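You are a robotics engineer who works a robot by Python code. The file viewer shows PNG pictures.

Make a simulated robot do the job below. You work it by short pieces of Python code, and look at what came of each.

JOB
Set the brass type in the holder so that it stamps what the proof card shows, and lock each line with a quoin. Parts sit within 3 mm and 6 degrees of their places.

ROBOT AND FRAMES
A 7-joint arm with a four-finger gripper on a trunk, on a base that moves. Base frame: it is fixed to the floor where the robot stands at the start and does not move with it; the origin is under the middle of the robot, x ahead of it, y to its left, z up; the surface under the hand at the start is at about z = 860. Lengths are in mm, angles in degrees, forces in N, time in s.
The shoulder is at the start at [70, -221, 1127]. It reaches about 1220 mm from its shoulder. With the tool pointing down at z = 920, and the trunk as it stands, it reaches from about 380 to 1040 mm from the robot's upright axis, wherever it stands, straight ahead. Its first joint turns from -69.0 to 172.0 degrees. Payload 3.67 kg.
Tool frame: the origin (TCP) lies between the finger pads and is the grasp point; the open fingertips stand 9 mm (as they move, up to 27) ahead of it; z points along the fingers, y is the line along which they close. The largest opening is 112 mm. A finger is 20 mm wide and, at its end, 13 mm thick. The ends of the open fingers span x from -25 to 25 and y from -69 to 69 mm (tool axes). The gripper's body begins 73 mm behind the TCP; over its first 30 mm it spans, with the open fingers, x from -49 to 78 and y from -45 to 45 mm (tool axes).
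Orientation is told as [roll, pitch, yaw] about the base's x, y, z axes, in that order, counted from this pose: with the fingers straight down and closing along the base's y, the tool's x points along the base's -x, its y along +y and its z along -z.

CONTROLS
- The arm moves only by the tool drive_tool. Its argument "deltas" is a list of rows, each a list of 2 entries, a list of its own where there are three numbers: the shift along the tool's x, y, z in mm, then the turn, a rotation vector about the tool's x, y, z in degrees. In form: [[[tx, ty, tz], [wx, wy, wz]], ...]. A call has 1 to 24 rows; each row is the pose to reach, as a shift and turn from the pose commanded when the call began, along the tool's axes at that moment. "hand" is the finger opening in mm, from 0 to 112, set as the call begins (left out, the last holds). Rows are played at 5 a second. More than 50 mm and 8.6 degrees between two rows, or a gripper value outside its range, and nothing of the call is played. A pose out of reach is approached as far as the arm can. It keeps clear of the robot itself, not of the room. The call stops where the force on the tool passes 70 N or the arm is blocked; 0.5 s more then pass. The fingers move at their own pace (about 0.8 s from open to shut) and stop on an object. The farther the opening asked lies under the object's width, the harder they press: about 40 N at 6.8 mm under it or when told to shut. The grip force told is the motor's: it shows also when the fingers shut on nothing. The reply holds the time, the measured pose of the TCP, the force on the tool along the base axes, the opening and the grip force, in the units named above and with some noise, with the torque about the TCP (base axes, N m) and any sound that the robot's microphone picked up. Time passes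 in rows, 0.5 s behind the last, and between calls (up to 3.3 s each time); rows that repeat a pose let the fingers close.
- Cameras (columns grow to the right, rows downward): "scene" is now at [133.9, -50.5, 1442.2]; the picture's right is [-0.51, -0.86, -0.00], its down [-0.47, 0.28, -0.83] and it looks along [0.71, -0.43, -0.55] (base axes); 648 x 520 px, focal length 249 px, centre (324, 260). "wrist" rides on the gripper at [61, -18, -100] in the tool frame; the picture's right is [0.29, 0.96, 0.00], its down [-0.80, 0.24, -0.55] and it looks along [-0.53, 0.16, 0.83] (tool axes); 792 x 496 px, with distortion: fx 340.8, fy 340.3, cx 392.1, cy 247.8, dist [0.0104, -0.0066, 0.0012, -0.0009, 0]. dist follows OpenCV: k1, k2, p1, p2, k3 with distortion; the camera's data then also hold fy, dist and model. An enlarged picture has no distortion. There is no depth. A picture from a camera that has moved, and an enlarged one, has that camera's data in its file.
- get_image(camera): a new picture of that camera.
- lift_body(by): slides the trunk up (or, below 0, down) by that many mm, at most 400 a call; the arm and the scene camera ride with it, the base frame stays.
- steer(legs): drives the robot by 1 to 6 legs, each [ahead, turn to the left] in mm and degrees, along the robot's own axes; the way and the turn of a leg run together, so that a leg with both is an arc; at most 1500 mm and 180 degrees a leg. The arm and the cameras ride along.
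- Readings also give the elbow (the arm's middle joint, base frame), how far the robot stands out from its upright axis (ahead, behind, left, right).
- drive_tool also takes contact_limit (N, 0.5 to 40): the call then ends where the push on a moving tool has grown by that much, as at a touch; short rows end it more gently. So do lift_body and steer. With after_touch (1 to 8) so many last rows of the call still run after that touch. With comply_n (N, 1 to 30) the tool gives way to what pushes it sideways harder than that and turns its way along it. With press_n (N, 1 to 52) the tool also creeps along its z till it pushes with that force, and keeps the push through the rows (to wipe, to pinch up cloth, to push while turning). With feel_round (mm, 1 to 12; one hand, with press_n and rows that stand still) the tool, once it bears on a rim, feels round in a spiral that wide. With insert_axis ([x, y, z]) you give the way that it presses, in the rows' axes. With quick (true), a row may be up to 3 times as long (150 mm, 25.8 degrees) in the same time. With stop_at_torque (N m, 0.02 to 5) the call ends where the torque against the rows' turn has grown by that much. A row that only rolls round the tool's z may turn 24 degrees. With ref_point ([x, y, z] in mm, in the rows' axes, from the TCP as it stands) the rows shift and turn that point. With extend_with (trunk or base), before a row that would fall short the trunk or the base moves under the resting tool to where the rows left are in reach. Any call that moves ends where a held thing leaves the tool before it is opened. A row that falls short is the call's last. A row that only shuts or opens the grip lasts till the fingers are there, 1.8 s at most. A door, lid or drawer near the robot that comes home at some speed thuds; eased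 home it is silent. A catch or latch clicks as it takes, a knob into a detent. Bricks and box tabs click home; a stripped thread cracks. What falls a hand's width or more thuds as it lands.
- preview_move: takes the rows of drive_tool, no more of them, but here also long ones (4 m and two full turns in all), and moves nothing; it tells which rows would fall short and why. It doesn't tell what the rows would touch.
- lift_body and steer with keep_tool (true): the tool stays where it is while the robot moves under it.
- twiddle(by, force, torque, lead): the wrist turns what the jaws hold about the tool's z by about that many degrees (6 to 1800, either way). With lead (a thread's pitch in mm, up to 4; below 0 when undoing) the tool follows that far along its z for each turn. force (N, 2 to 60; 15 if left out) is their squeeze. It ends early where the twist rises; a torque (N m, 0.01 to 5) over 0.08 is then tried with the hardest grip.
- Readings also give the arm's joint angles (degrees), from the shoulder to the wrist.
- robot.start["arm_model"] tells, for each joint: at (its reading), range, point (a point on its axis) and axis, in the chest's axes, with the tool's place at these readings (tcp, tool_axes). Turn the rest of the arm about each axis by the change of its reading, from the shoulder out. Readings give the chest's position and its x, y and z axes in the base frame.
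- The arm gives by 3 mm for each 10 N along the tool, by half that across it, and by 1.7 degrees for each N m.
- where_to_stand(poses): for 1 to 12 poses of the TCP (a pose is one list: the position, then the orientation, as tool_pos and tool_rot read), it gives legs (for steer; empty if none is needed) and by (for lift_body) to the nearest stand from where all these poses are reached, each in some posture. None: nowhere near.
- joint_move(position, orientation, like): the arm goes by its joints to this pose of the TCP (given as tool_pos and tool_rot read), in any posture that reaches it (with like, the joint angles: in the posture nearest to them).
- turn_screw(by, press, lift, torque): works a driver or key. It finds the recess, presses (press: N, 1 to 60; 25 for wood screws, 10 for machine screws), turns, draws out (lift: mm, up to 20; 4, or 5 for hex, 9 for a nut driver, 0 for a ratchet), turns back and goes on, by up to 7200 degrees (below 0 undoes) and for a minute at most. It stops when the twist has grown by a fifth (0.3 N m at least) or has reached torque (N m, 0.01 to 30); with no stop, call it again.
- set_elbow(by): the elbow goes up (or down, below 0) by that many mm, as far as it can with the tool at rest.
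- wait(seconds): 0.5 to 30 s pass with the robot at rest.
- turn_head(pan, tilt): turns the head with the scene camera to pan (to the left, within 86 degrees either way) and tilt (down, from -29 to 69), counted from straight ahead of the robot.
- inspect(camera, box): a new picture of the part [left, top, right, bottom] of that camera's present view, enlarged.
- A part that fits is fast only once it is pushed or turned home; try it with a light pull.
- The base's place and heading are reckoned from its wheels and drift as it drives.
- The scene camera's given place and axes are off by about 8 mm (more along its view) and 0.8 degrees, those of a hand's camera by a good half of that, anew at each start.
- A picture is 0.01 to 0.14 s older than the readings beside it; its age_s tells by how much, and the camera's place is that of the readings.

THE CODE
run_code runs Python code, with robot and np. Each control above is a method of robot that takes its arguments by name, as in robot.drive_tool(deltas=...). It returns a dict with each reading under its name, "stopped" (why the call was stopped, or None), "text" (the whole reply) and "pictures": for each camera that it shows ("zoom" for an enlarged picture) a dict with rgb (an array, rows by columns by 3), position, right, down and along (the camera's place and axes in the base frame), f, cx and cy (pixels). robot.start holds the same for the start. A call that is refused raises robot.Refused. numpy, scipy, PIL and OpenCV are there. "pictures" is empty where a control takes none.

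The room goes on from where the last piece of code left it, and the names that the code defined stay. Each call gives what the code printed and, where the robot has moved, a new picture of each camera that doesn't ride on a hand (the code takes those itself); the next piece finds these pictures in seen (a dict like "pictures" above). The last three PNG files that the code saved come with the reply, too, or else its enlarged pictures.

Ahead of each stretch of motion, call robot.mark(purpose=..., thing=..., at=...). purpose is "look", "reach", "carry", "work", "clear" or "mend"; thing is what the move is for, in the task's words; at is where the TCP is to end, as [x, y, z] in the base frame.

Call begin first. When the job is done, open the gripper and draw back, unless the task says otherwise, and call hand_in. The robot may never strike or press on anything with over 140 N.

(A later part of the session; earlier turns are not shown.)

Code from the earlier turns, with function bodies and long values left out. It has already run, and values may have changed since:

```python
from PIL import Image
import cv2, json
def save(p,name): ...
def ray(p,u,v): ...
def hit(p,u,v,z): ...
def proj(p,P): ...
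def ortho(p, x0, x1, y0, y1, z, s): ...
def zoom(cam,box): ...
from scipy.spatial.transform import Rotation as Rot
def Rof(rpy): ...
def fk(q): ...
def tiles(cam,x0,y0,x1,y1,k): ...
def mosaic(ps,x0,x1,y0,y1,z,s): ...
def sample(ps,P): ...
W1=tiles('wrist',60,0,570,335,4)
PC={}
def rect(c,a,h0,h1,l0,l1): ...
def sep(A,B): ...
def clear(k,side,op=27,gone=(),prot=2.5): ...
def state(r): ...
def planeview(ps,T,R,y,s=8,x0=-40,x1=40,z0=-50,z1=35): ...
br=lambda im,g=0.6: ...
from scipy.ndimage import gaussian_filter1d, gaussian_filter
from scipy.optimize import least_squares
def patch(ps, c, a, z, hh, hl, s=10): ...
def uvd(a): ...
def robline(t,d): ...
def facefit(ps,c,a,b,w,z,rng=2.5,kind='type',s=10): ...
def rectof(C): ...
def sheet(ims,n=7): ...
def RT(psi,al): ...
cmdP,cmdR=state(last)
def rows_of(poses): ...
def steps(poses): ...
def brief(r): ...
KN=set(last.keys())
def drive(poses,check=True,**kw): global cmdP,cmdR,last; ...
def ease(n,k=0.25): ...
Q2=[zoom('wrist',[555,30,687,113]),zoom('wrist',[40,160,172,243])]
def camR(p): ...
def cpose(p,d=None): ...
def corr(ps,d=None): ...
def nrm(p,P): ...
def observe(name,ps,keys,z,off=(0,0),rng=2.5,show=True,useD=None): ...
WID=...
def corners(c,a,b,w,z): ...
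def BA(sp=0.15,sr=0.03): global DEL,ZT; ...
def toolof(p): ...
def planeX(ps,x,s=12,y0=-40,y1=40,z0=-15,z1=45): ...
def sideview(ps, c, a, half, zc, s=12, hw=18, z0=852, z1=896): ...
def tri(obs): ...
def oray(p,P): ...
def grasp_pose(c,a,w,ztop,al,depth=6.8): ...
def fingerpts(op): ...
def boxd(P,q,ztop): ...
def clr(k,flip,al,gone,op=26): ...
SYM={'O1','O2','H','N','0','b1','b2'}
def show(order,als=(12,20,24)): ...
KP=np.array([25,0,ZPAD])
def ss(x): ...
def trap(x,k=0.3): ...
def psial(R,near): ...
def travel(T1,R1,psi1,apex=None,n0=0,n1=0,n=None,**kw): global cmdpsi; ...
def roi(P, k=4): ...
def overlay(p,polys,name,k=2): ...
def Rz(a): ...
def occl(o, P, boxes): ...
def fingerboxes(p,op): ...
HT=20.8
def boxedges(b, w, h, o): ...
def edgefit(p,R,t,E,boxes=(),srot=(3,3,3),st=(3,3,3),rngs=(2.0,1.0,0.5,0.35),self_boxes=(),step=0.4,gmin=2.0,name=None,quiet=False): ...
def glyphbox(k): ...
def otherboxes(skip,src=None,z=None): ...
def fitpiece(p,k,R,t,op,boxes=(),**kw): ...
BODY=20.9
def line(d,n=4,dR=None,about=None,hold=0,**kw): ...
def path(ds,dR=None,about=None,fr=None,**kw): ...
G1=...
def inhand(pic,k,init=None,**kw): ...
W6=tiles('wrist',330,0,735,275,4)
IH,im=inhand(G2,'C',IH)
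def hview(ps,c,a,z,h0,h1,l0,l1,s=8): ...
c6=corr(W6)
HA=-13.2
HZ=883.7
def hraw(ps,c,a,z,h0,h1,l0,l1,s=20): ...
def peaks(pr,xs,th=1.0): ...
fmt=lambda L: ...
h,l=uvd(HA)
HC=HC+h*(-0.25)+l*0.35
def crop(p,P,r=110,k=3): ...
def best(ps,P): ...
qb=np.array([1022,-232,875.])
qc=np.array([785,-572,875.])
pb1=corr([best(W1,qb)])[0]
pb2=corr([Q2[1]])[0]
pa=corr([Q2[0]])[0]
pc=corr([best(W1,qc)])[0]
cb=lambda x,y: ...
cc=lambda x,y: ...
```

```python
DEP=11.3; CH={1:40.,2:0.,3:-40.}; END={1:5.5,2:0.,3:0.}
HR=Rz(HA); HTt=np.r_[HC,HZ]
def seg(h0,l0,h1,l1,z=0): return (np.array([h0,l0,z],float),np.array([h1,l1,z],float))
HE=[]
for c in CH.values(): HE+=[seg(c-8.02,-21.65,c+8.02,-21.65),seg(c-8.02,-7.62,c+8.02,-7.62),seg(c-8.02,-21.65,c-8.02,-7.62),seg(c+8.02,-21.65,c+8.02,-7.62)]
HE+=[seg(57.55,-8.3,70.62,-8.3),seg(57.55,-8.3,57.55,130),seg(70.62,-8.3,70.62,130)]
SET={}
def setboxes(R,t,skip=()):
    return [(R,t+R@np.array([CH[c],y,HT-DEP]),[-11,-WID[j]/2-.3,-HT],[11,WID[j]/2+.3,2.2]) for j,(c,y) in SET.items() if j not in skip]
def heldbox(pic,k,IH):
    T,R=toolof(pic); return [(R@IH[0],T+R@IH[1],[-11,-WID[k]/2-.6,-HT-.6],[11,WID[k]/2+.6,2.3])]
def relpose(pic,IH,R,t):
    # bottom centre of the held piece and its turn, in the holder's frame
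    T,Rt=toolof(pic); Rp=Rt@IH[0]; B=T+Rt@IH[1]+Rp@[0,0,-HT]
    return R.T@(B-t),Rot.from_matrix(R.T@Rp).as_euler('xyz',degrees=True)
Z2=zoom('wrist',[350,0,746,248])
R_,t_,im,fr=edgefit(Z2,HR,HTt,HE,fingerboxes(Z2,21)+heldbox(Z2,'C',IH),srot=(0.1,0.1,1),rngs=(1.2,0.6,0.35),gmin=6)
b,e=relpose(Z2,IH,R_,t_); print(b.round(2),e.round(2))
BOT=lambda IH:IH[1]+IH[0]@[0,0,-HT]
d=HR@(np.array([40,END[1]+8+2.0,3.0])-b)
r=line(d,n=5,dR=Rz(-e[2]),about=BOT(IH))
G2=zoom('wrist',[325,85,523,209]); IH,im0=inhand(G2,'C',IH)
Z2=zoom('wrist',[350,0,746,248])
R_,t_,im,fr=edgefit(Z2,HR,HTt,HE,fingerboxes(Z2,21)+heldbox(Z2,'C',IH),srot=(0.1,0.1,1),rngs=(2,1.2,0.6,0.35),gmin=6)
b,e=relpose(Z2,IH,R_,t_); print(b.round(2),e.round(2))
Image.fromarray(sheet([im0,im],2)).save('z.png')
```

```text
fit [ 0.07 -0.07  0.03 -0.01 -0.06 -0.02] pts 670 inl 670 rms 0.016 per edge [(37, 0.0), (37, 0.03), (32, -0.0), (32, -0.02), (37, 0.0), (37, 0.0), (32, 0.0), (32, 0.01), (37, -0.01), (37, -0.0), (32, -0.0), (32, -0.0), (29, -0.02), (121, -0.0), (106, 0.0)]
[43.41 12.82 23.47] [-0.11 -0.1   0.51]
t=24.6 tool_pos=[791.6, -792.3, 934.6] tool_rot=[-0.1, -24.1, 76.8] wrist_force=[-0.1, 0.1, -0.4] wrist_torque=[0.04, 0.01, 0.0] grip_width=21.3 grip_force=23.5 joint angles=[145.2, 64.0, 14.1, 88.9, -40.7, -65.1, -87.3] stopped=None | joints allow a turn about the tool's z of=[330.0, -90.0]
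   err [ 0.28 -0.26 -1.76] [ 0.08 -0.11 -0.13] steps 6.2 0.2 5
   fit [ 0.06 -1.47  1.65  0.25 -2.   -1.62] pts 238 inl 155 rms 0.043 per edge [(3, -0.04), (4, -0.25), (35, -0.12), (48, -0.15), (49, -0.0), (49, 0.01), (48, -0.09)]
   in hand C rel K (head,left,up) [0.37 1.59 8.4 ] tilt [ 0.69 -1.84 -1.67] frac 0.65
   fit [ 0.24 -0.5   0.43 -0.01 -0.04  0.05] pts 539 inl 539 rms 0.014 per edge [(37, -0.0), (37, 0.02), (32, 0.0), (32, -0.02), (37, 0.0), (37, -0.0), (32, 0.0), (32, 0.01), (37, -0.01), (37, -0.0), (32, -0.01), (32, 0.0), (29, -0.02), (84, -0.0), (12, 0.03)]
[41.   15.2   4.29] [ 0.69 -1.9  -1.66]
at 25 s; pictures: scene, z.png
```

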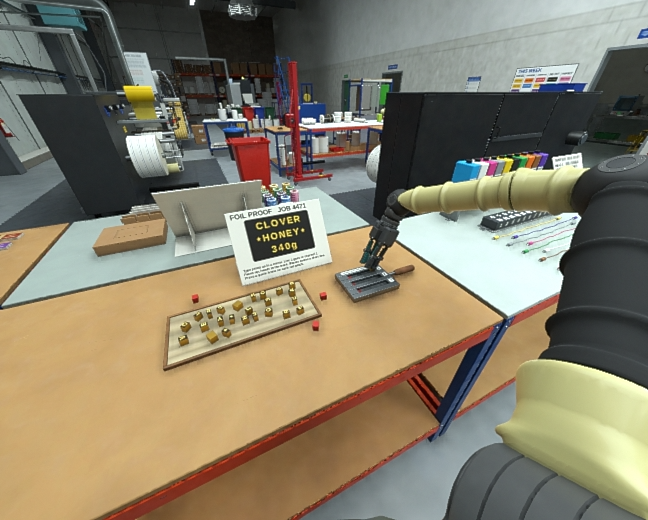

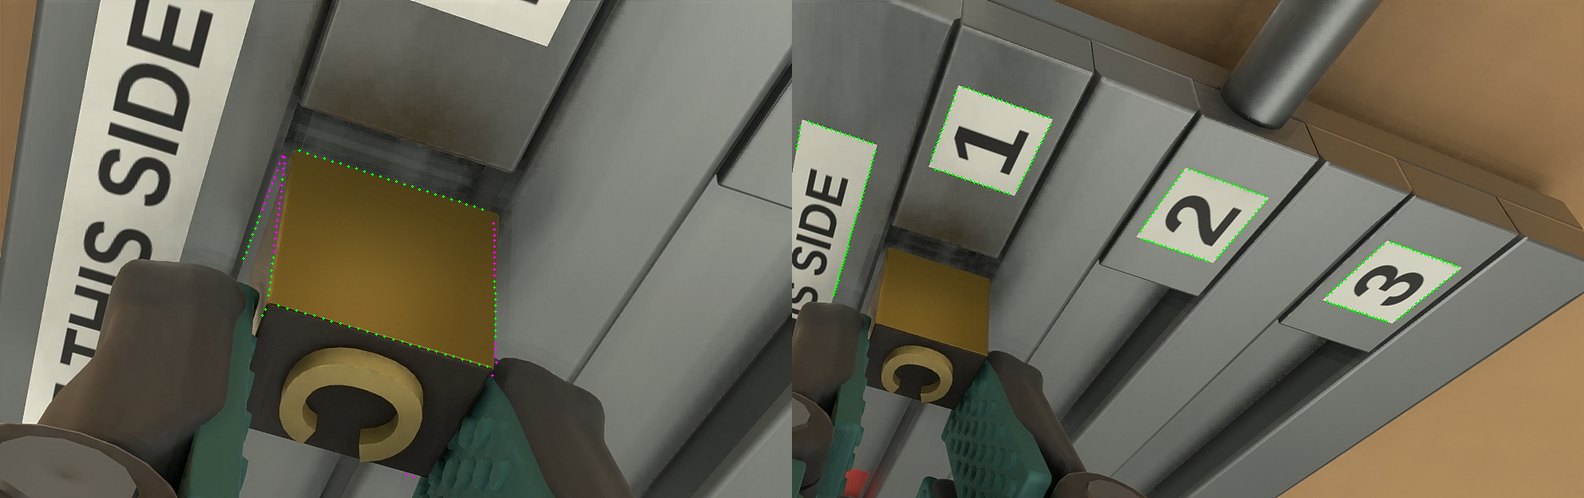

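```python
def edgefit(p,R,t,E,boxes=(),srot=(3,3,3),st=(3,3,3),rngs=(2.0,1.0,0.5,0.35),self_boxes=(),step=0.4,gmin=2.0,quiet=False,wl=1.0,wc=0.0):
    q=corr([p])[0]; o=q['position']; f_=np.asarray(p['rgb']).astype(np.float32)
    img=np.stack([f_.mean(2)*wl*1.7,(f_[...,0]-f_[...,2])*wc,(f_[...,0]-f_[...,1])*wc],-1).astype(np.float32)
    img=gaussian_filter(img,(0.7,0.7,0)); H,W=img.shape[:2]
    R0_,t0_=R.copy(),t.copy(); x=np.zeros(6); st=np.array(st,float); srot=np.array(srot,float)
    pose=lambda x:(R0_@Rot.from_rotvec(x[3:],degrees=True).as_matrix(),t0_+R0_@x[:3])
    S=[];D=[];ID=[]
    for i,(a,b) in enumerate(E):
        L=np.linalg.norm(b-a); s=np.arange(0.8,L-0.8,step); S.append(a+np.outer(s,(b-a)/L)); D.append(np.tile((b-a)/L,(len(s),1))); ID+=[i]*len(s)
    S=np.vstack(S);D=np.vstack(D);ID=np.array(ID)
    for rg in rngs:
        R,t=pose(x); P=S@R.T+t; u=proj(q,P); tn=proj(q,P+0.1*D@R.T)-u; tn/=np.linalg.norm(tn,axis=1)[:,None]; n=np.stack([-tn[:,1],tn[:,0]],1)
        ppm=q['f']/((P-o)@q['along']); m=int(np.ceil(rg*np.median(abs(ppm))))+2; ds=np.arange(-m,m+.01,0.5)
        ok=~occl(o,P,list(boxes)+[(R,t,lo,hi) for lo,hi in self_boxes])&(u[:,0]>m)&(u[:,0]<W-m-1)&(u[:,1]>m)&(u[:,1]<H-m-1)&(ppm>0)
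        U=np.clip(u[:,None,:]+ds[None,:,None]*n[:,None,:],-100,2000)
        pr=sum(cv2.remap(img,(U[...,0]+k*tn[:,None,0]).astype(np.float32),(U[...,1]+k*tn[:,None,1]).astype(np.float32),cv2.INTER_LINEAR) for k in (-1.5,0,1.5))/3
        g=np.linalg.norm(np.gradient(pr,axis=1),axis=2)*2
        j=np.argmax((g*np.exp(-0.5*(ds/(m*0.9))**2))[:,2:-2],1)+2; ii=np.arange(len(j))
        gw=np.stack([g[ii,j+k] for k in range(-2,3)],1); gw=np.maximum(gw-0.5*gw.max(1,keepdims=True),0)
        d=ds[j]+0.5*(gw@np.arange(-2,3))/np.maximum(gw.sum(1),1e-6); ok&=g[ii,j]>gmin
        tgt=u+d[:,None]*n
        def f(x):
            R,t=pose(x); e=((proj(q,S[ok]@R.T+t)-tgt[ok])*n[ok]).sum(1)/ppm[ok]
            sc=max(rg*0.15,0.05); e=np.sign(e)*np.sqrt(np.log1p((e/sc)**2))*sc/0.15
            return np.r_[e,x[:3]/st,x[3:]/srot]
        x=least_squares(f,x).x
    R,t=pose(x); e=((proj(q,S@R.T+t)-tgt)*n).sum(1)/ppm; inl=ok&(abs(e)<0.12)
    if not quiet: print('   fit',x.round(2),'pts',ok.sum(),'inl',inl.sum(),'rms',np.sqrt(np.mean(e[inl]**2)).round(3) if inl.any() else None)
    im=br(np.asarray(p['rgb']),0.8).copy()
    for k in np.where(ok)[0][::2]: cv2.circle(im,tuple(int(round(v)) for v in proj(q,S[k]@R.T+t)),1,(0,255,0) if inl[k] else (255,0,255),-1)
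    return R,t,im,inl.sum()/max(ok.sum(),1)
def boxedges(b,w,h,o):
    V=lambda s,t,u:np.array([s*b/2,t*w/2,-h*u]); E=[]; dist=np.linalg.norm(o)
    vis={('x',s):s*o[0]>b/2+0.2*dist for s in (1,-1)}; vis.update({('y',s):s*o[1]>w/2+0.2*dist for s in (1,-1)})
    for s in (1,-1):
        E.append((V(s,-1,0),V(s,1,0))); E.append((V(-1,s,0),V(1,s,0)))
        if vis[('x',s)]: E.append((V(s,-1,1),V(s,1,1)))
        if vis[('y',s)]: E.append((V(-1,s,1),V(1,s,1)))
        for t in (1,-1):
            if vis[('x',s)] or vis[('y',t)]: E.append((V(s,t,0),V(s,t,1)))
    return E
def fitpiece(p,k,R,t,op,boxes=(),**kw):
    o=(corr([p])[0]['position']-t)@R; kw.setdefault('wl',0.5); kw.setdefault('wc',1.0)
    return edgefit(p,R,t,boxedges(BODY,WID[k]-0.1,HT,o),fingerboxes(p,op)+list(boxes),self_boxes=glyphbox(k),**kw)
YM=0.0
def inhand(pic,k,init=None,**kw):
    T,R=toolof(pic)
    if init is None:
        Tg,Rg=grasp_pose(np.zeros(2),0,WID[k],0,psial(R,0)[1],GD); init=(Rg.T,Rg.T@(-Tg)+[0,YM,0])
    kw.setdefault('srot',(2,0.25,0.25)); kw.setdefault('st',(0.15,1.5,1.5)); kw.setdefault('rngs',(1.5,0.8,0.4,0.3))
    R_,t_,im,fr=fitpiece(pic,k,R@init[0],T+R@init[1],21,**kw)
    Rh,th=R.T@R_,R.T@(t_-T); L=RT(90,psial(R,0)[1])
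    print('   in hand',k,'rel K (head,left,up)',(L@(th-KP)).round(2),'tilt',Rot.from_matrix(L@Rh).as_euler('xyz',degrees=True).round(2),'frac',round(fr,2))
    return (Rh,th),im
GD=6.3
IH,im0=inhand(G1,'C'); IH,im0=inhand(G2,'C')
b,e=relpose(Z2,IH,R_,t_); print(b.round(2),e.round(2)); Image.fromarray(im0).save('z.png')
```

```text
fit [-0.03 -1.16  0.5   0.07 -0.03 -0.09] pts 201 inl 201 rms 0.014
   in hand C rel K (head,left,up) [-0.03  3.01  6.8 ] tilt [ 0.07 -0.03 -0.09] frac 1.0
   fit [-0.01 -1.16  0.47 -0.01 -0.03 -0.1 ] pts 201 inl 201 rms 0.014
   in hand C rel K (head,left,up) [-0.01  3.    6.77] tilt [-0.01 -0.03 -0.1 ] frac 1.0
[39.95 16.38  2.66] [-0.01 -0.09 -0.09]
at 25 s; pictures: z.png
```

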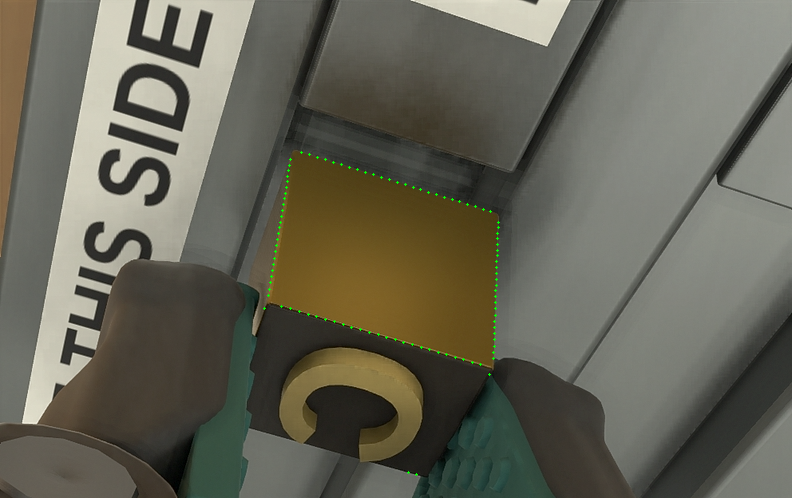

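```python
robot.mark(purpose='carry',thing='type C',at=[float(x) for x in cmdP+HR@(np.array([40,13.5,-DEP])-b)])
pts=[(40,16.0,0.5),(40,15.6,-3.5),(40,15.2,-7.5),(40,14.5,-10.0),(40,13.7,-10.7),(40,13.3,-11.1)]
r=path([HR@(np.array(p_)-b) for p_ in pts],contact_limit=5)
G2=zoom('wrist',[325,85,523,209]); Z2=zoom('wrist',[350,0,746,248])
R_,t_,im,fr=edgefit(Z2,HR,HTt,HE,fingerboxes(Z2,21)+heldbox(Z2,'C',IH),srot=(0.1,0.1,1),rngs=(2,1.2,0.6,0.35),gmin=6)
b,e=relpose(Z2,IH,R_,t_); print(b.round(2),e.round(2))
Image.fromarray(sheet([br(G2['rgb'],0.8),im],2)).save('z.png')
```

```text
t=26.1 tool_pos=[790.4, -793.9, 921.8] tool_rot=[0.0, -24.3, 76.8] wrist_force=[-0.3, 1.1, 1.6] wrist_torque=[0.06, 0.03, -0.02] grip_width=21.3 grip_force=22.7 joint angles=[143.7, 64.1, 14.3, 88.6, -40.5, -64.2, -88.2] stopped=None | joints allow a turn about the tool's z of=[330.0, -90.0]
   err [-0.26  1.15 -0.81] [ 0.29 -0.07 -0.09] steps 4.0 0.0 6
   fit [ 0.77 -0.59  1.38  0.01 -0.05  0.06] pts 489 inl 489 rms 0.013
[ 40.4   13.99 -10.92] [ 0.04 -0.09 -0.12]
at 26 s; pictures: scene, z.png
```

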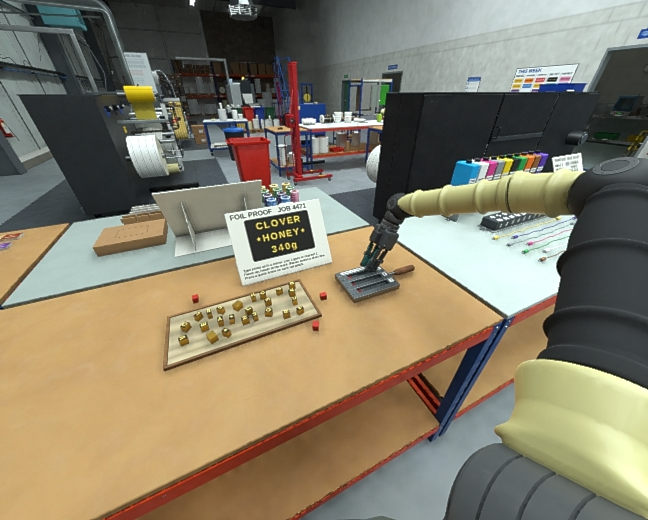

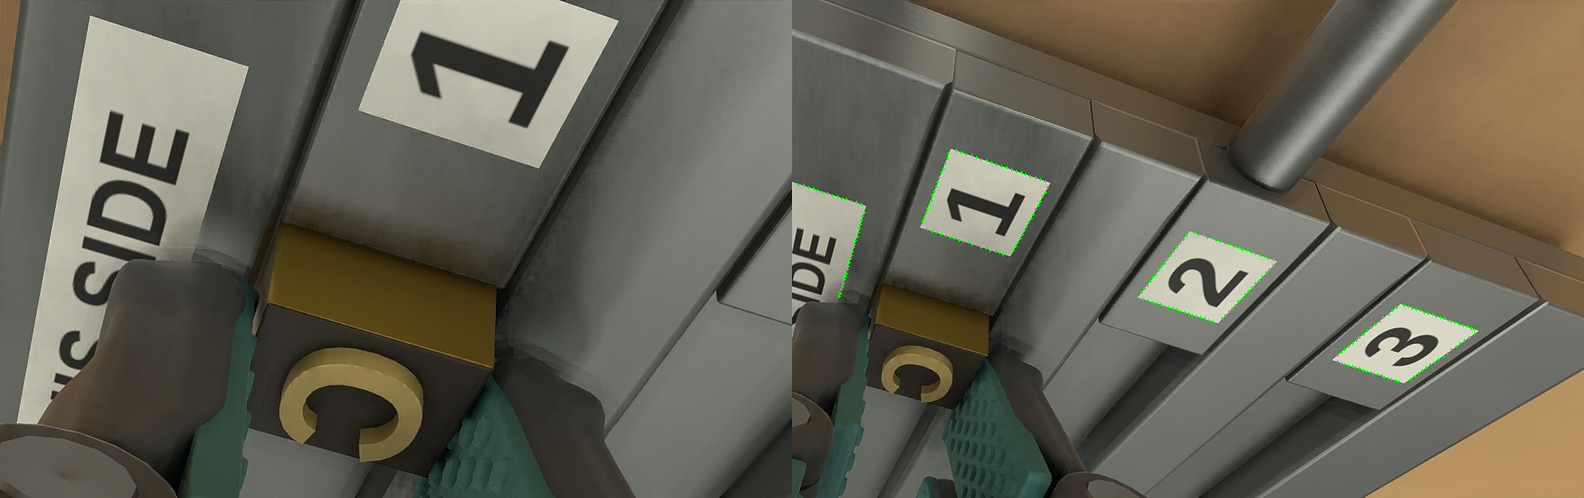

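```python
DEP=11.0; OP=26
def release(k):
    robot.mark(purpose='clear',thing='type '+NAME(k),at=[float(x) for x in cmdP+[0,0,13]])
    return path([[0,0,0],[0,0,0.5],[0,0,5],[0,0,13]],hand=OP)
NAME=lambda k:{'b1':'blank','b2':'blank','s1':'star','s2':'star','O1':'O','O2':'O','E1':'E','E2':'E'}.get(k,k)
PB=[325,75,523,199]
def measure_pick(k,a):
    pic=zoom('wrist',PB); q=PC[k]; T,R=toolof(pic)
    R_,t_,im,fr=fitpiece(pic,k,Rz(a),np.r_[q['c'],ZT],OP,otherboxes({k}),srot=(0.15,0.15,2),rngs=(2.5,1.5,0.8,0.4,0.3))
    a1=np.degrees(np.arctan2(R_[1,0],R_[0,0])); al=psial(cmdR,0)[1]
    Tg,Rg=grasp_pose(t_[:2],a1,WID[k],t_[2],al,GD); d=(Tg+Rg@KP)-(T+R@KP); dpsi=(a1+90-psial(R,0)[0]+180)%360-180
    print('   pick',k,'move (head,left,up)',(Rz(a1).T@d).round(2),'dpsi',round(dpsi,2),'frac',round(fr,2)); return d,dpsi,fr,im
def reach(k,psi,al=24):
    q=PC[k]; a=q['a']+180*round((psi-90-q['a'])/180); assert k in SYM or round((a-q['a'])/180)%2==0
    T,R=grasp_pose(q['c'],a,WID[k],ZT,al,GD)
    robot.mark(purpose='reach',thing='type '+NAME(k),at=[float(x) for x in T])
    travel(T+[0,0,14],R,a+90,apex=922,n0=0,n1=1)
    return measure_pick(k,a)
def grab(k,m):
    global IH
    d,dpsi,fr,im=m
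    assert fr>0.85 and np.linalg.norm(d[:2])<3.5 and abs(d[2]+14)<3 and abs(dpsi)<3, 'check the pick'
    xy=np.r_[d[:2],0]; z=np.array([0,0,d[2]])
    r=path([xy*0.7+z*0.1,xy+z*0.35,xy+z*0.7,xy+z*0.93,xy+z],dR=Rz(dpsi),fr=[0.7,1],contact_limit=6)
    assert not r['stopped'],'touched on the way down'
    r=path([[0,0,0]],hand=16)
    assert 20<r['grip_width']<22.5 and r['grip_force']>12,'grip'
    IH,im2=inhand(zoom('wrist',PB),k); del PC[k]
    return im2
release('C'); SET['C']=(1,14.0)
m=reach('L',6); Image.fromarray(m[3]).save('z.png')
```

```text
t=28.2 tool_pos=[788.9, -796.0, 936.2] tool_rot=[0.2, -24.0, 76.8] wrist_force=[-0.1, 0.5, 0.6] wrist_torque=[0.01, 0.02, -0.04] grip_width=26.4 grip_force=0.1 joint angles=[145.1, 64.3, 14.5, 88.7, -41.2, -65.7, -87.1] stopped=None | joints allow a turn about the tool's z of=[330.0, -90.0]
   err [-1.76 -0.95  0.59] [ 0.04  0.18 -0.01] steps 8.0 0.0 4
t=32.7 tool_pos=[882.0, -348.6, 929.4] tool_rot=[-0.1, -23.9, 6.2] wrist_force=[-0.7, -0.4, -0.3] wrist_torque=[-0.01, -0.01, -0.03] grip_width=26.4 grip_force=0.0 joint angles=[145.1, -0.7, 7.7, 116.3, -15.5, -5.3, 9.1] stopped=None | joints allow a turn about the tool's z of=[180.0, -240.0]
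   err [ 1.24 -1.35 -0.39] [-0.1   0.09 -0.29] steps 39.9 6.1 17
   fit [ 0.7  -0.01  0.79  0.03 -0.15  0.04] pts 264 inl 264 rms 0.025
   pick L move (head,left,up) [  0.54   0.15 -13.15] dpsi 0.21 frac 1.0
at 33 s; pictures: scene, z.png
```

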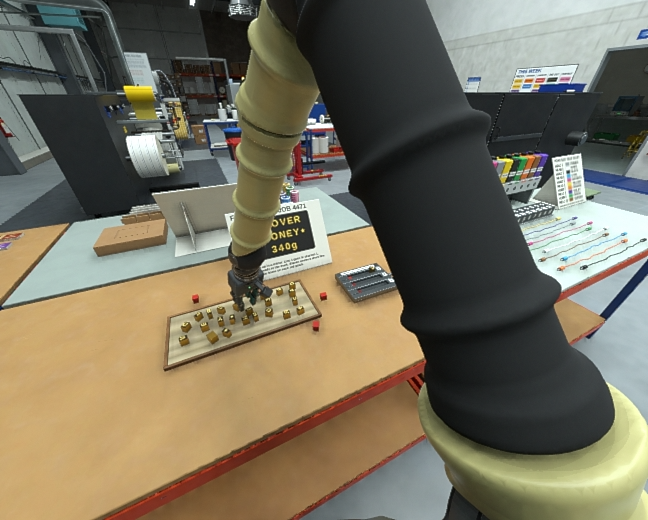

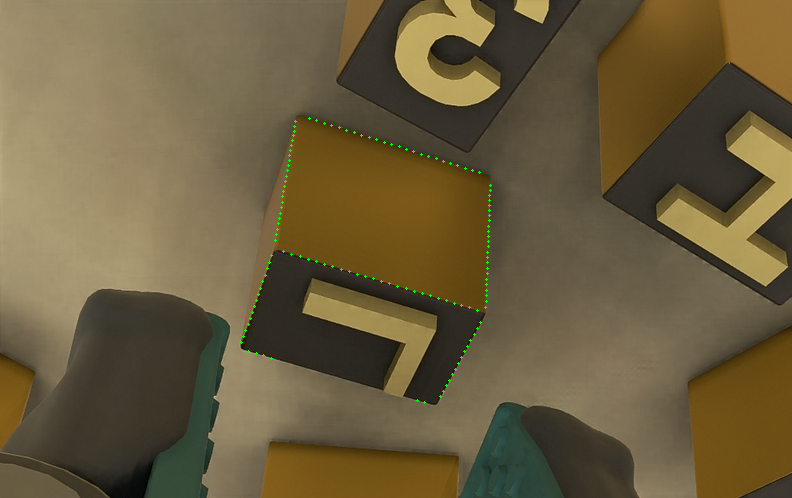

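```python
LINES={1:['C'],2:[],3:[]}
def slot(k,c):
    L=LINES[c]; e=END[c] if not L else SET[L[-1]][1]+WID[L[-1]]/2
    return e+WID[k]/2
def walledges(c): return [seg(CH[j]+11.05,END[j]+3,CH[j]+11.05,END[j]+100,-1.5) for j in CH if j>=c]+[seg(-71.65,-25,-71.65,140)]
HOFF=np.zeros(3)
def measure_place(k,c):
    global IH
    pic=zoom('wrist',[325,70,523,194]); wide=zoom('wrist',[335,0,731,248]); L=LINES[c]; t0=HTt+HOFF; ims=[]
    T,R=toolof(pic)
    IH2,im0=inhand(pic,k,IH,boxes=setboxes(HR,t0),rngs=(0.6,0.3),st=(0.1,0.3,0.3),srot=(1,0.1,0.1)); IH=IH2
    bx=fingerboxes(pic,21)+heldbox(pic,k,IH); fr1=1
    if L:
        j=L[-1]; off=np.array([CH[c],SET[j][1],HT-DEP])
        Rn,tn,im1,fr1=fitpiece(pic,j,HR,t0+HR@off,21,setboxes(HR,t0,{j})+heldbox(pic,k,IH)+[(HR,t0,[-80,-40,-30],[80,160,0.3])],srot=(0.3,0.2,0.5),st=(2,2,2),rngs=(2.5,1.5,0.8,0.4,0.3),wl=0.7)
        ims.append(im1); t0=tn-HR@off
        R_,t_,im,fr=edgefit(wide,HR,t0,HE+walledges(c),bx+setboxes(HR,t0),srot=(0.05,0.05,0.1),st=(1,1,0.3),rngs=(1.0,0.5,0.35),gmin=5)
        nb=R_.T@(tn-t_); print('   neighbour',j,'in holder frame',nb.round(2),'turn',Rot.from_matrix(HR.T@Rn).as_euler('xyz',degrees=True).round(1),'frac',round(fr1,2))
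        b,e=relpose(pic,IH,R_,t_); goal=np.array([CH[c],nb[1]+WID[j]/2+WID[k]/2,nb[2]-HT])
    else:
        R_,t_,im,fr=edgefit(wide,HR,t0,HE,bx+setboxes(HR,t0),srot=(0.1,0.1,0.5),rngs=(2.5,1.2,0.6,0.35),gmin=6)
        b,e=relpose(pic,IH,R_,t_); goal=np.array([CH[c],END[c]+0.2+WID[k]/2,-DEP]); ims.append(im0)
    print('   place',k,'bottom',b.round(2),'goal',goal.round(2),'turn',e.round(2),'frac',round(fr,2))
    return b,e,goal,min(fr+0.2,fr1),sheet(ims+[im],2)
def carry(k,c):
    R1=RT(HA+90,psial(cmdR,0)[1]); y=slot(k,c)
    T1=HTt+HR@np.array([CH[c],y+3.5,4.5])-R1@BOT(IH)
    robot.mark(purpose='carry',thing='type '+NAME(k),at=[float(x) for x in T1+HR@np.array([0,-3.5,-15.5])])
    travel(T1,R1,HA+90,apex=930,n0=2,n1=2)
    return measure_place(k,c)
def insert(k,c,m):
    b,e,goal,fr,im=m
    assert fr>0.7 and abs(b[0]-goal[0])<3 and 1<b[1]-goal[1]<6.5 and 12<b[2]-goal[2]<19 and abs(e).max()<2.5,'check the place'
    pts=[(0,2.2,DEP+1.5),(0,1.7,DEP-2.5),(0,1.4,4.0),(0,0.8,1.2),(0,0.1,0.45),(0,-0.3,0.05)]
    r=path([HR@(goal+p_-b) for p_ in pts],dR=HR@Rot.from_euler('xyz',[-e[0],0,-e[2]],degrees=True).as_matrix()@HR.T,about=BOT(IH),fr=[0.8,1],contact_limit=6)
    pic=zoom('wrist',[325,70,523,194]); L=LINES[c]; T,R=toolof(pic); tp=T+R@IH[1]
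    if L:
        j=L[-1]; t0=tp-HR@np.array([CH[c],slot(k,c),HT-DEP])
        Rn,tn,im,fr=fitpiece(pic,j,HR,t0+HR@np.array([CH[c],SET[j][1],HT-DEP]),21,setboxes(HR,t0,{j})+heldbox(pic,k,IH)+[(HR,t0,[-80,-40,-30],[80,160,0.3])],srot=(0.3,0.2,0.5),st=(2,2,2),rngs=(2.0,0.8,0.4,0.3),wl=0.7)
        d=HR.T@(tp-tn); gap=d[1]-WID[j]/2-WID[k]/2; up=d[2]
    else:
        wide=zoom('wrist',[335,0,731,248]); t0=tp-HR@np.array([CH[c],slot(k,c),HT-DEP])
        R_,t_,im,fr=edgefit(wide,HR,t0,HE,fingerboxes(pic,21)+heldbox(pic,k,IH)+setboxes(HR,t0),srot=(0.1,0.1,0.5),rngs=(2.5,1.2,0.6,0.35),gmin=6)
        bb,_=relpose(pic,IH,R_,t_); gap=bb[1]-END[c]-WID[k]/2; up=bb[2]+DEP
    print('   set',k,'gap',round(gap,2),'above floor',round(up,2),'frac',round(fr,2))
    ok=gap<1.2 and up<1.2 and fr>0.6
    if ok: SET[k]=(c,goal[1]+np.clip(gap,0,1)); LINES[c].append(k)
    return ok,im
im2=grab('L',m)
m=carry('L',1); Image.fromarray(m[4]).save('z.png')
```

```text
t=34.0 tool_pos=[881.4, -348.4, 916.5] tool_rot=[-0.1, -23.9, 6.2] wrist_force=[0.5, 0.1, 0.3] wrist_torque=[-0.05, -0.02, 0.01] grip_width=26.4 grip_force=0.1 joint angles=[143.8, -1.0, 7.4, 116.1, -15.5, -4.2, 9.1] stopped=None | joints allow a turn about the tool's z of=[200.0, -240.0]
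   err [ 0.43 -0.68 -0.14] [-0.1   0.09 -0.5 ] steps 4.6 0.1 5
t=34.9 tool_pos=[880.9, -348.4, 916.3] tool_rot=[-0.1, -23.9, 6.2] wrist_force=[0.6, 0.4, 1.1] wrist_torque=[0.02, -0.01, 0.01] grip_width=21.2 grip_force=22.9 joint angles=[143.8, -1.0, 7.4, 116.2, -15.5, -4.1, 9.1] stopped=None | mean force=[0.05, 0.05, -0.04] | joints allow a turn about the tool's z of=[200.0, -240.0]
   err [-0.07 -0.68 -0.34] [-0.1   0.09 -0.5 ] steps 0.0 0.0 1
   fit [-0.   -1.01  0.03 -0.11 -0.03 -0.  ] pts 198 inl 190 rms 0.018
   in hand L rel K (head,left,up) [-0.    1.7   6.33] tilt [-0.11 -0.03 -0.  ] frac 0.96
t=39.2 tool_pos=[795.9, -774.4, 935.7] tool_rot=[0.0, -24.1, 76.6] wrist_force=[-0.1, 0.8, -0.3] wrist_torque=[-0.02, 0.02, -0.03] grip_width=21.2 grip_force=22.8 joint angles=[144.3, 63.9, 15.8, 90.4, -41.8, -64.3, -85.0] stopped=None | joints allow a turn about the tool's z of=[330.0, -90.0]
   err [ 0.76  0.42 -0.43] [ 0.1  -0.02 -0.2 ] steps 40.6 6.5 19
   fit [-0.   -0.02 -0.01 -0.01  0.02 -0.01] pts 129 inl 129 rms 0.008
   in hand L rel K (head,left,up) [-0.01  1.65  6.33] tilt [ 0.16 -0.02 -0.02] frac 1.0
   fit [-0.23 -1.    1.18  0.05 -0.    0.09] pts 177 inl 176 rms 0.025
   fit [-0.38 -0.12 -0.07 -0.04 -0.02  0.07] pts 1167 inl 1055 rms 0.033
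   neighbour C in holder frame [40.4  14.07  9.86] turn [ 0.  -0.   0.1] frac 0.99
   place L bottom [40.21 32.8   2.33] goal [ 40.    28.57 -10.94] turn [ 0.2   0.02 -0.19] frac 0.9
at 39 s; pictures: scene, z.png
```

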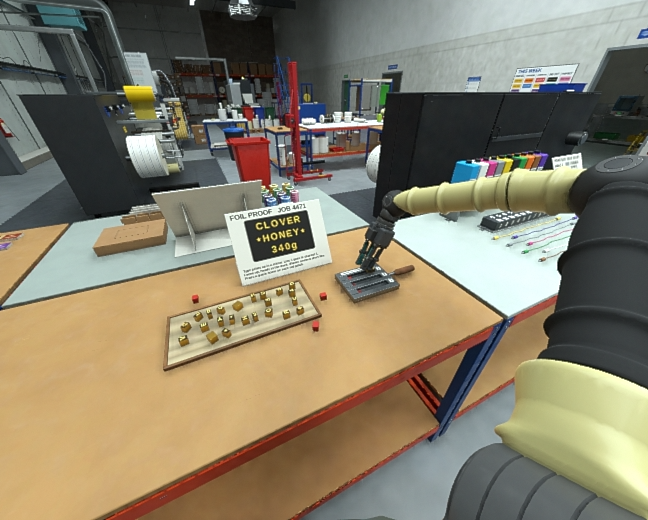

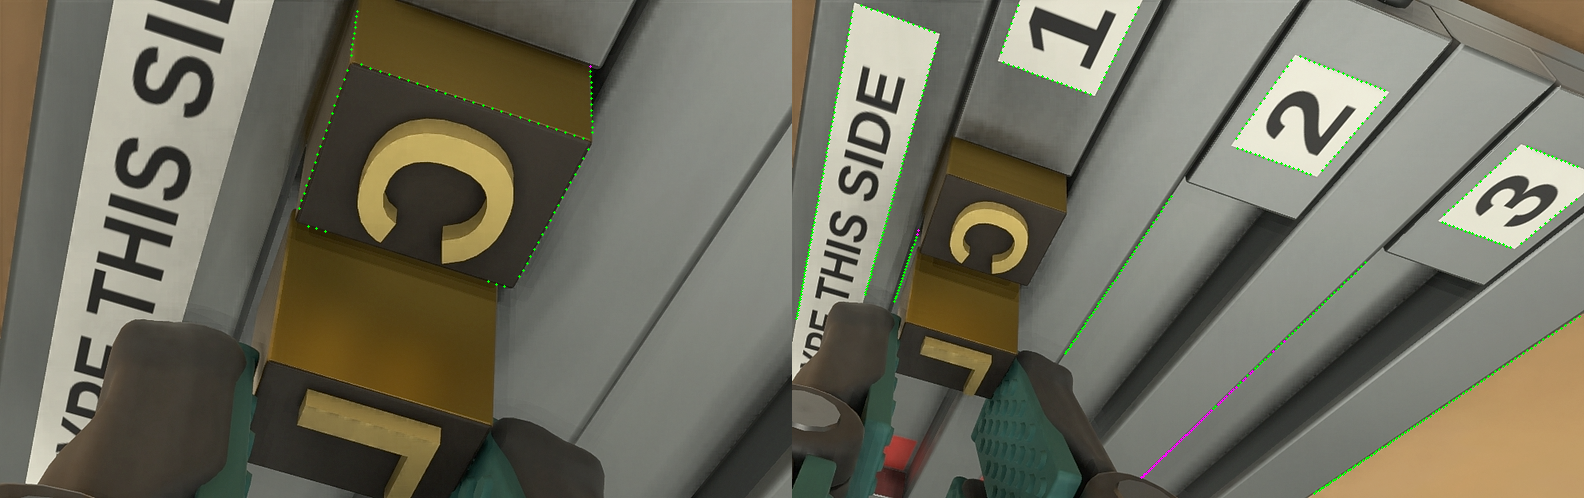

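```python
ok,im=insert('L',1,m); Image.fromarray(im).save('set.png')
def carry(k,c):
    R1=RT(HA+90,psial(cmdR,0)[1]); y=slot(k,c)
    T1=HTt+HR@np.array([CH[c],y+3.2,5.3])-R1@BOT(IH)
    robot.mark(purpose='carry',thing='type '+NAME(k),at=[float(x) for x in T1+HR@np.array([0,-3.2,-15])])
    travel(T1,R1,HA+90,apex=930,n0=2,n1=2)
    return measure_place(k,c)
if ok:
    release('L'); m=reach('b1',112); Image.fromarray(m[3]).save('z.png')
```

```text
t=40.8 tool_pos=[794.6, -780.0, 921.3] tool_rot=[0.1, -24.1, 76.6] wrist_force=[1.2, 4.6, 1.4] wrist_torque=[0.11, -0.07, 0.05] grip_width=21.2 grip_force=22.6 joint angles=[143.1, 64.2, 15.8, 90.0, -41.7, -63.6, -85.9] stopped=None | joints allow a turn about the tool's z of=[330.0, -90.0]
   err [ 0.69 -0.99 -1.58] [ 0.32  0.02 -0.35] steps 4.5 0.2 6
   fit [ 0.5   0.02  0.02  0.15 -0.01  0.1 ] pts 167 inl 165 rms 0.022
   set L gap -0.02 above floor -0.02 frac 0.99
t=43.1 tool_pos=[793.0, -781.1, 933.7] tool_rot=[0.4, -23.8, 76.5] wrist_force=[-0.7, -0.2, 0.2] wrist_torque=[0.0, -0.03, 0.02] grip_width=26.1 grip_force=0.0 joint angles=[144.5, 64.0, 15.3, 90.1, -41.8, -64.6, -85.4] stopped=None | joints allow a turn about the tool's z of=[330.0, -90.0]
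   err [-0.91 -2.09 -2.18] [ 0.09  0.36 -0.33] steps 8.0 0.0 4
t=46.8 tool_pos=[914.7, -327.1, 929.5] tool_rot=[0.4, -24.1, 112.3] wrist_force=[-0.1, -1.0, -0.4] wrist_torque=[-0.02, -0.01, -0.01] grip_width=26.4 grip_force=0.0 joint angles=[121.9, 28.8, 40.4, 91.6, -30.8, -57.8, -90.5] stopped=None | joints allow a turn about the tool's z of=[280.0, -100.0]
   err [ 1.39 -1.17 -0.29] [-0.05  0.38 -0.04] steps 40.8 3.1 17
   fit [ 0.25  0.11 -0.62 -0.09 -0.15 -0.16] pts 337 inl 337 rms 0.036
   pick b1 move (head,left,up) [ -0.6    0.9  -12.59] dpsi -0.04 frac 1.0
at 47 s; pictures: scene, set.png, z.png
```

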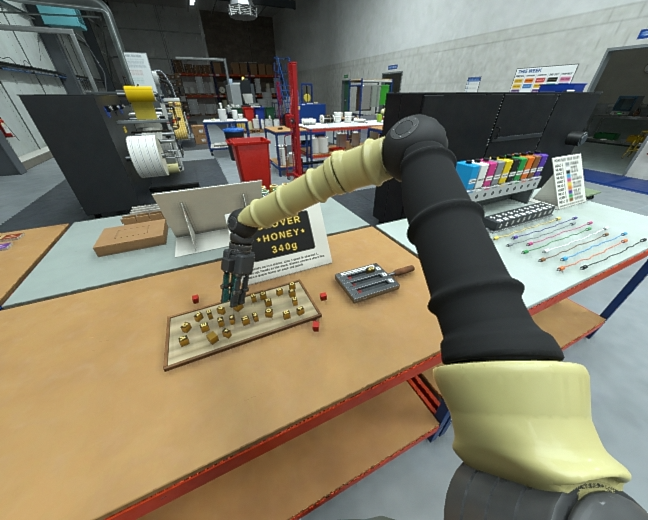

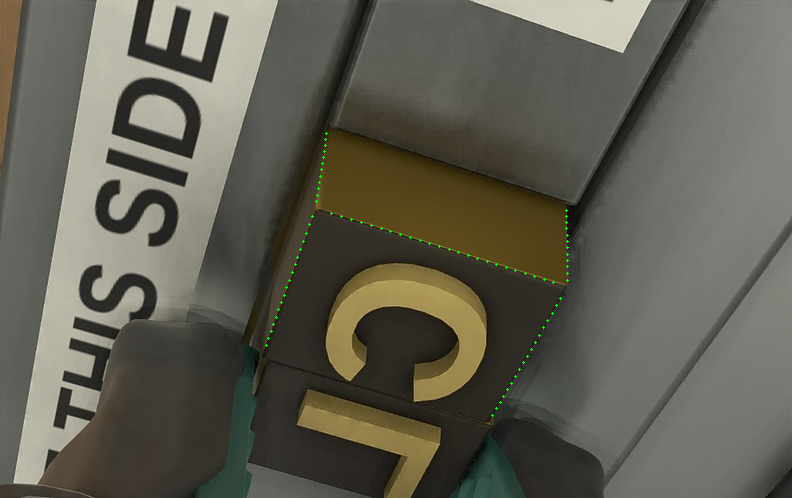

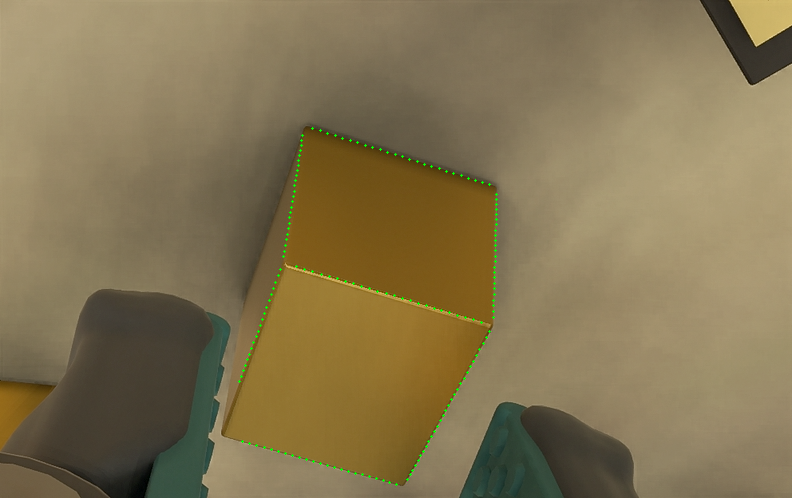

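```python
_travel=travel
def travel(*a,**k):
    global cmdP,cmdR
    r=_travel(*a,**k)
    if not r['stopped']:
        p,R=state(r); cmdP=cmdP+0.3*(p-cmdP); cmdR=Rot.from_rotvec(0.3*Rot.from_matrix(R@cmdR.T).as_rotvec()).as_matrix()@cmdR
    return r
def brief(r):
    return ' '.join(f"{k}={r[k]}" for k in ('t','tool_pos','wrist_force','grip_width','grip_force','stopped') if k in r and r[k] is not None)+f" j7={r['joint angles'][6]}"+''.join(f' | {k}={r[k]}' for k in r if k not in KN and not k.startswith(('joints allow','mean force','stopped in')))
def cycle(k,c,nxt=None):
    global m
    ims=[]
    try:
        ims.append(grab(k,m)); m=carry(k,c); ims.append(m[4][:,:792])
        ok,im=insert(k,c,m); ims.append(im); assert ok,'not seated'
        release(k)
        if nxt: m=reach(*nxt); ims.append(m[3])
    finally:
        if ims: Image.fromarray(cv2.resize(sheet(ims,2),None,fx=0.75,fy=0.75,interpolation=cv2.INTER_AREA)).save(f'c_{k}.png')
SET['C']=(1,13.7); SET['L']=(1,28.2)
cycle('b1',3,('3',-94))
```

```text
t=48.3 tool_pos=[913.9, -325.7, 917.2] wrist_force=[0.2, -0.5, -0.7] grip_width=26.4 grip_force=0.0 j7=-90.7
   err [ 1.48 -0.38  0.  ] [-0.14  0.34  0.  ] steps 4.4 0.0 5
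t=49.2 tool_pos=[913.6, -325.8, 917.1] wrist_force=[-0.6, -0.1, 0.1] grip_width=21.1 grip_force=23.7 j7=-90.7
   err [ 1.18 -0.48 -0.1 ] [-0.01  0.29 -0.04] steps 0.0 0.0 1
   fit [-0.06  0.33 -0.59 -0.29 -0.24  0.07] pts 194 inl 194 rms 0.026
   in hand b1 rel K (head,left,up) [-0.06  8.74  5.71] tilt [-0.29 -0.24  0.07] frac 1.0
t=54.3 tool_pos=[712.1, -778.6, 936.8] wrist_force=[-0.2, 0.9, -0.6] grip_width=21.1 grip_force=23.5 j7=-80.4
   err [ 0.21  0.75 -0.79] [-0.01  0.38  0.16] steps 40.6 2.9 21
   fit [-0.03  0.1  -0.02 -0.92 -0.05 -0.02] pts 194 inl 181 rms 0.034
   in hand b1 rel K (head,left,up) [-0.09  8.89  5.61] tilt [-1.67 -0.29  0.06] frac 0.93
   fit [-0.89 -1.04  1.37 -0.01 -0.01  0.1 ] pts 188 inl 188 rms 0.008
   place b1 bottom [-40.95  16.67   3.07] goal [-40.    12.45 -11.  ] turn [-1.66  0.08  0.2 ] frac 1.0
t=55.8 tool_pos=[711.3, -785.1, 922.6] wrist_force=[1.8, 4.1, 0.5] grip_width=21.1 grip_force=22.9 j7=-82.2
   err [-0.23  0.03 -0.83] [ 0.2   0.12 -0.02] steps 4.5 1.3 6
   fit [-0.04 -0.4  -0.22  0.02 -0.01  0.11] pts 175 inl 175 rms 0.011
   set b1 gap 0.65 above floor 0.22 frac 1.0
t=57.9 tool_pos=[710.5, -785.3, 936.1] wrist_force=[0.2, 0.3, 1.2] grip_width=26.2 grip_force=0.1 j7=-81.8
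   err [-1.03 -0.17 -0.33] [ 0.3   0.1  -0.02] steps 8.0 0.0 4
t=63.2 tool_pos=[839.2, -364.5, 929.4] wrist_force=[-0.5, -0.4, -0.2] grip_width=26.2 grip_force=0.0 j7=124.4
   err [ 1.55 -0.71 -0.39] [ 0.09 -0.1  -0.13] steps 26.7 10.3 24
   fit [-0.12  1.13 -0.3   0.09 -0.14  0.19] pts 204 inl 204 rms 0.029
   pick 3 move (head,left,up) [  2.34   0.72 -13.68] dpsi 0.23 frac 1.0
at 63 s; pictures: scene, c_b1.png
```

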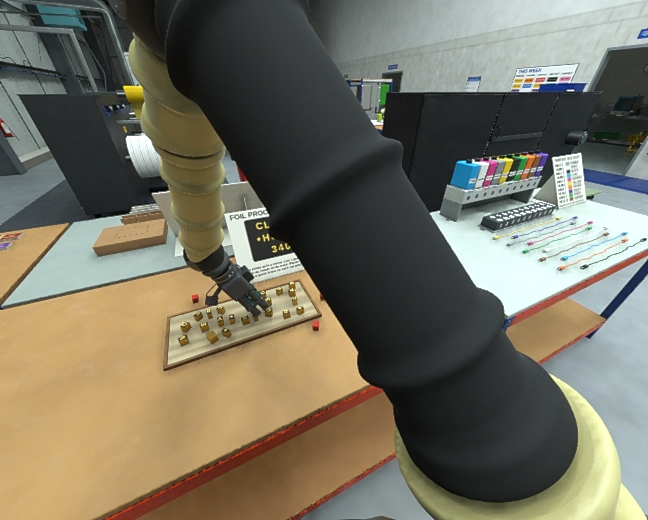

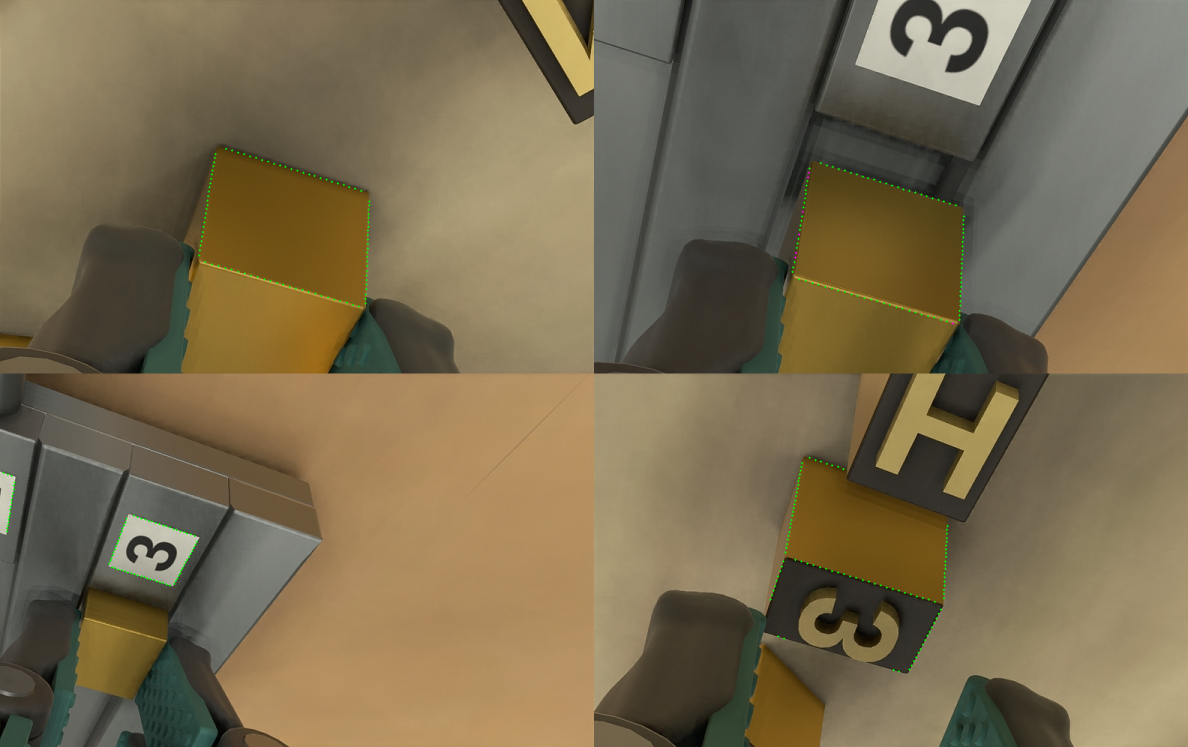

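```python
cycle('3',3,('4',-1))
```

```text
t=64.7 tool_pos=[837.0, -364.4, 916.6] wrist_force=[0.4, -0.1, -0.3] grip_width=26.2 grip_force=0.2 j7=124.9
   err [1.22 0.15 0.61] [-0.03  0.03 -0.26] steps 4.8 0.2 5
t=66.2 tool_pos=[837.4, -364.8, 916.4] wrist_force=[0.2, 0.1, 0.9] grip_width=21.2 grip_force=22.8 j7=124.7
   err [ 1.62 -0.25  0.41] [ 0.08  0.11 -0.3 ] steps 0.0 0.0 1
   fit [-0.    1.35 -0.62  0.04  0.07 -0.05] pts 155 inl 144 rms 0.013
   in hand 3 rel K (head,left,up) [-0.    4.05  5.68] tilt [ 0.04  0.07 -0.05] frac 0.93
t=72.0 tool_pos=[717.1, -756.3, 937.9] wrist_force=[0.1, 0.4, -0.8] grip_width=21.2 grip_force=22.7 j7=-76.7
   err [-0.35 -0.42  0.33] [-0.07  0.02 -0.1 ] steps 28.5 11.9 24
   fit [-0.04 -0.   -0.02  0.29 -0.   -0.01] pts 137 inl 129 rms 0.015
   in hand 3 rel K (head,left,up) [-0.04  4.04  5.67] tilt [ 0.43  0.07 -0.06] frac 0.94
   fit [-0.54 -0.01  0.56  0.18 -0.05 -0.07] pts 197 inl 157 rms 0.021
   fit [ 0.12 -0.15  0.02  0.01 -0.    0.01] pts 368 inl 333 rms 0.015
   neighbour b1 in holder frame [-40.12  13.26   9.78] turn [ 0.2 -0.  -0.1] frac 0.8
   place 3 bottom [-40.61  35.63   6.03] goal [-40.    32.01 -11.02] turn [ 0.42 -0.07 -0.19] frac 0.9
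t=73.5 tool_pos=[717.3, -759.6, 922.9] wrist_force=[-0.4, 0.4, 4.4] grip_width=21.2 grip_force=23.0 j7=-77.7
   err [0.21 0.01 2.29] [ 0.09  0.07 -0.22] steps 4.8 0.4 6
   fit [-0.73  0.22 -1.33 -0.09 -0.09 -0.03] pts 202 inl 192 rms 0.027
   set 3 gap -0.22 above floor 1.33 frac 0.95
Traceback (most recent call last):
  File "code39", line 1, in <module>
    cycle('3',3,('4',-1))
    ~~~~~^^^^^^^^^^^^^^^^
  File "code38", line 16, in cycle
    ok,im=insert(k,c,m); ims.append(im); assert ok,'not seated'
                                                ^^
AssertionError: not seated
at 73 s; pictures: scene, c_3.png
```

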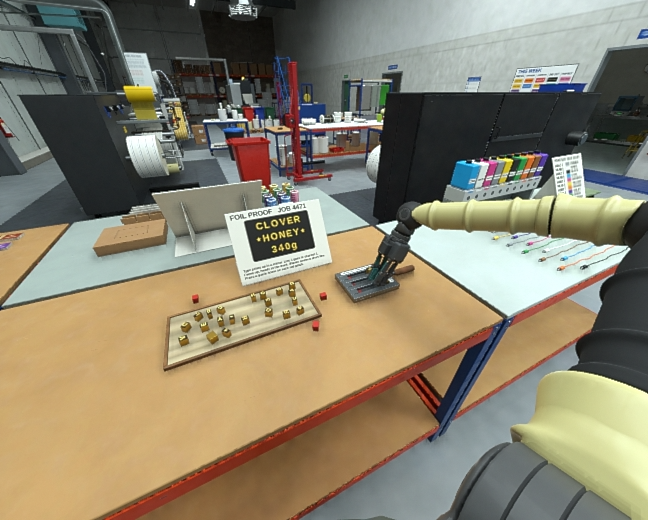

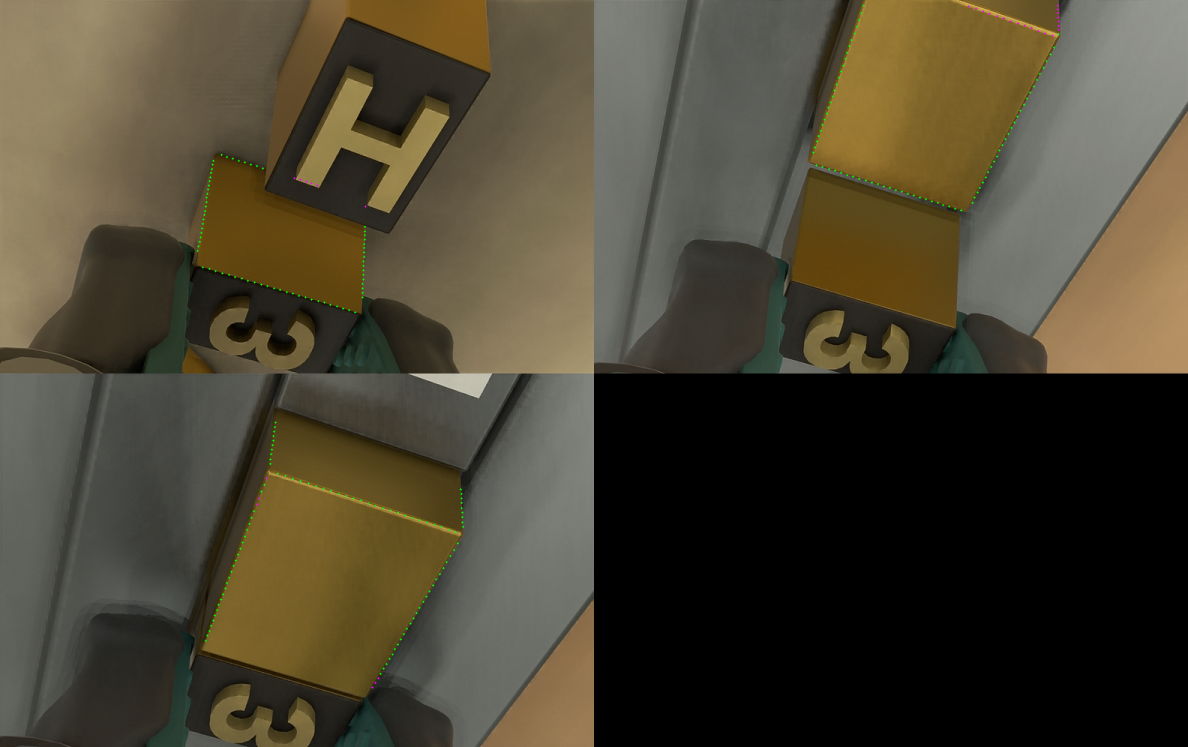

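```python
k='3'; pic=zoom('wrist',[325,70,523,194]); wide=zoom('wrist',[335,0,731,248]); T,R=toolof(pic); tp=T+R@IH[1]
t0=tp-HR@np.array([CH[3],slot(k,3),HT-DEP])
R_,t_,im,fr=edgefit(wide,HR,t0,HE+walledges(3),fingerboxes(pic,21)+heldbox(pic,k,IH)+setboxes(HR,t0),srot=(0.1,0.1,0.5),rngs=(2.0,1.2,0.6,0.35),gmin=6)
print(relpose(pic,IH,R_,t_))
zz=zoom('wrist',[360,100,492,183])
Image.fromarray(sheet([im,br(zz['rgb'],0.7)],2)).save('z.png')
Image.fromarray(hview(corr([pic,wide]),t_[:2],HA,t_[2]+HT-DEP,-60,-20,-5,50,s=20)).save('o1.png')
```

```text
fit [-0.39 -0.37  0.16 -0.05  0.05  0.04] pts 318 inl 316 rms 0.022
(array([-39.57134756,  32.27937568, -11.16841821]), array([ 0.11649685, -0.05759164, -0.13704298]))
at 73 s; pictures: z.png, o1.png
```

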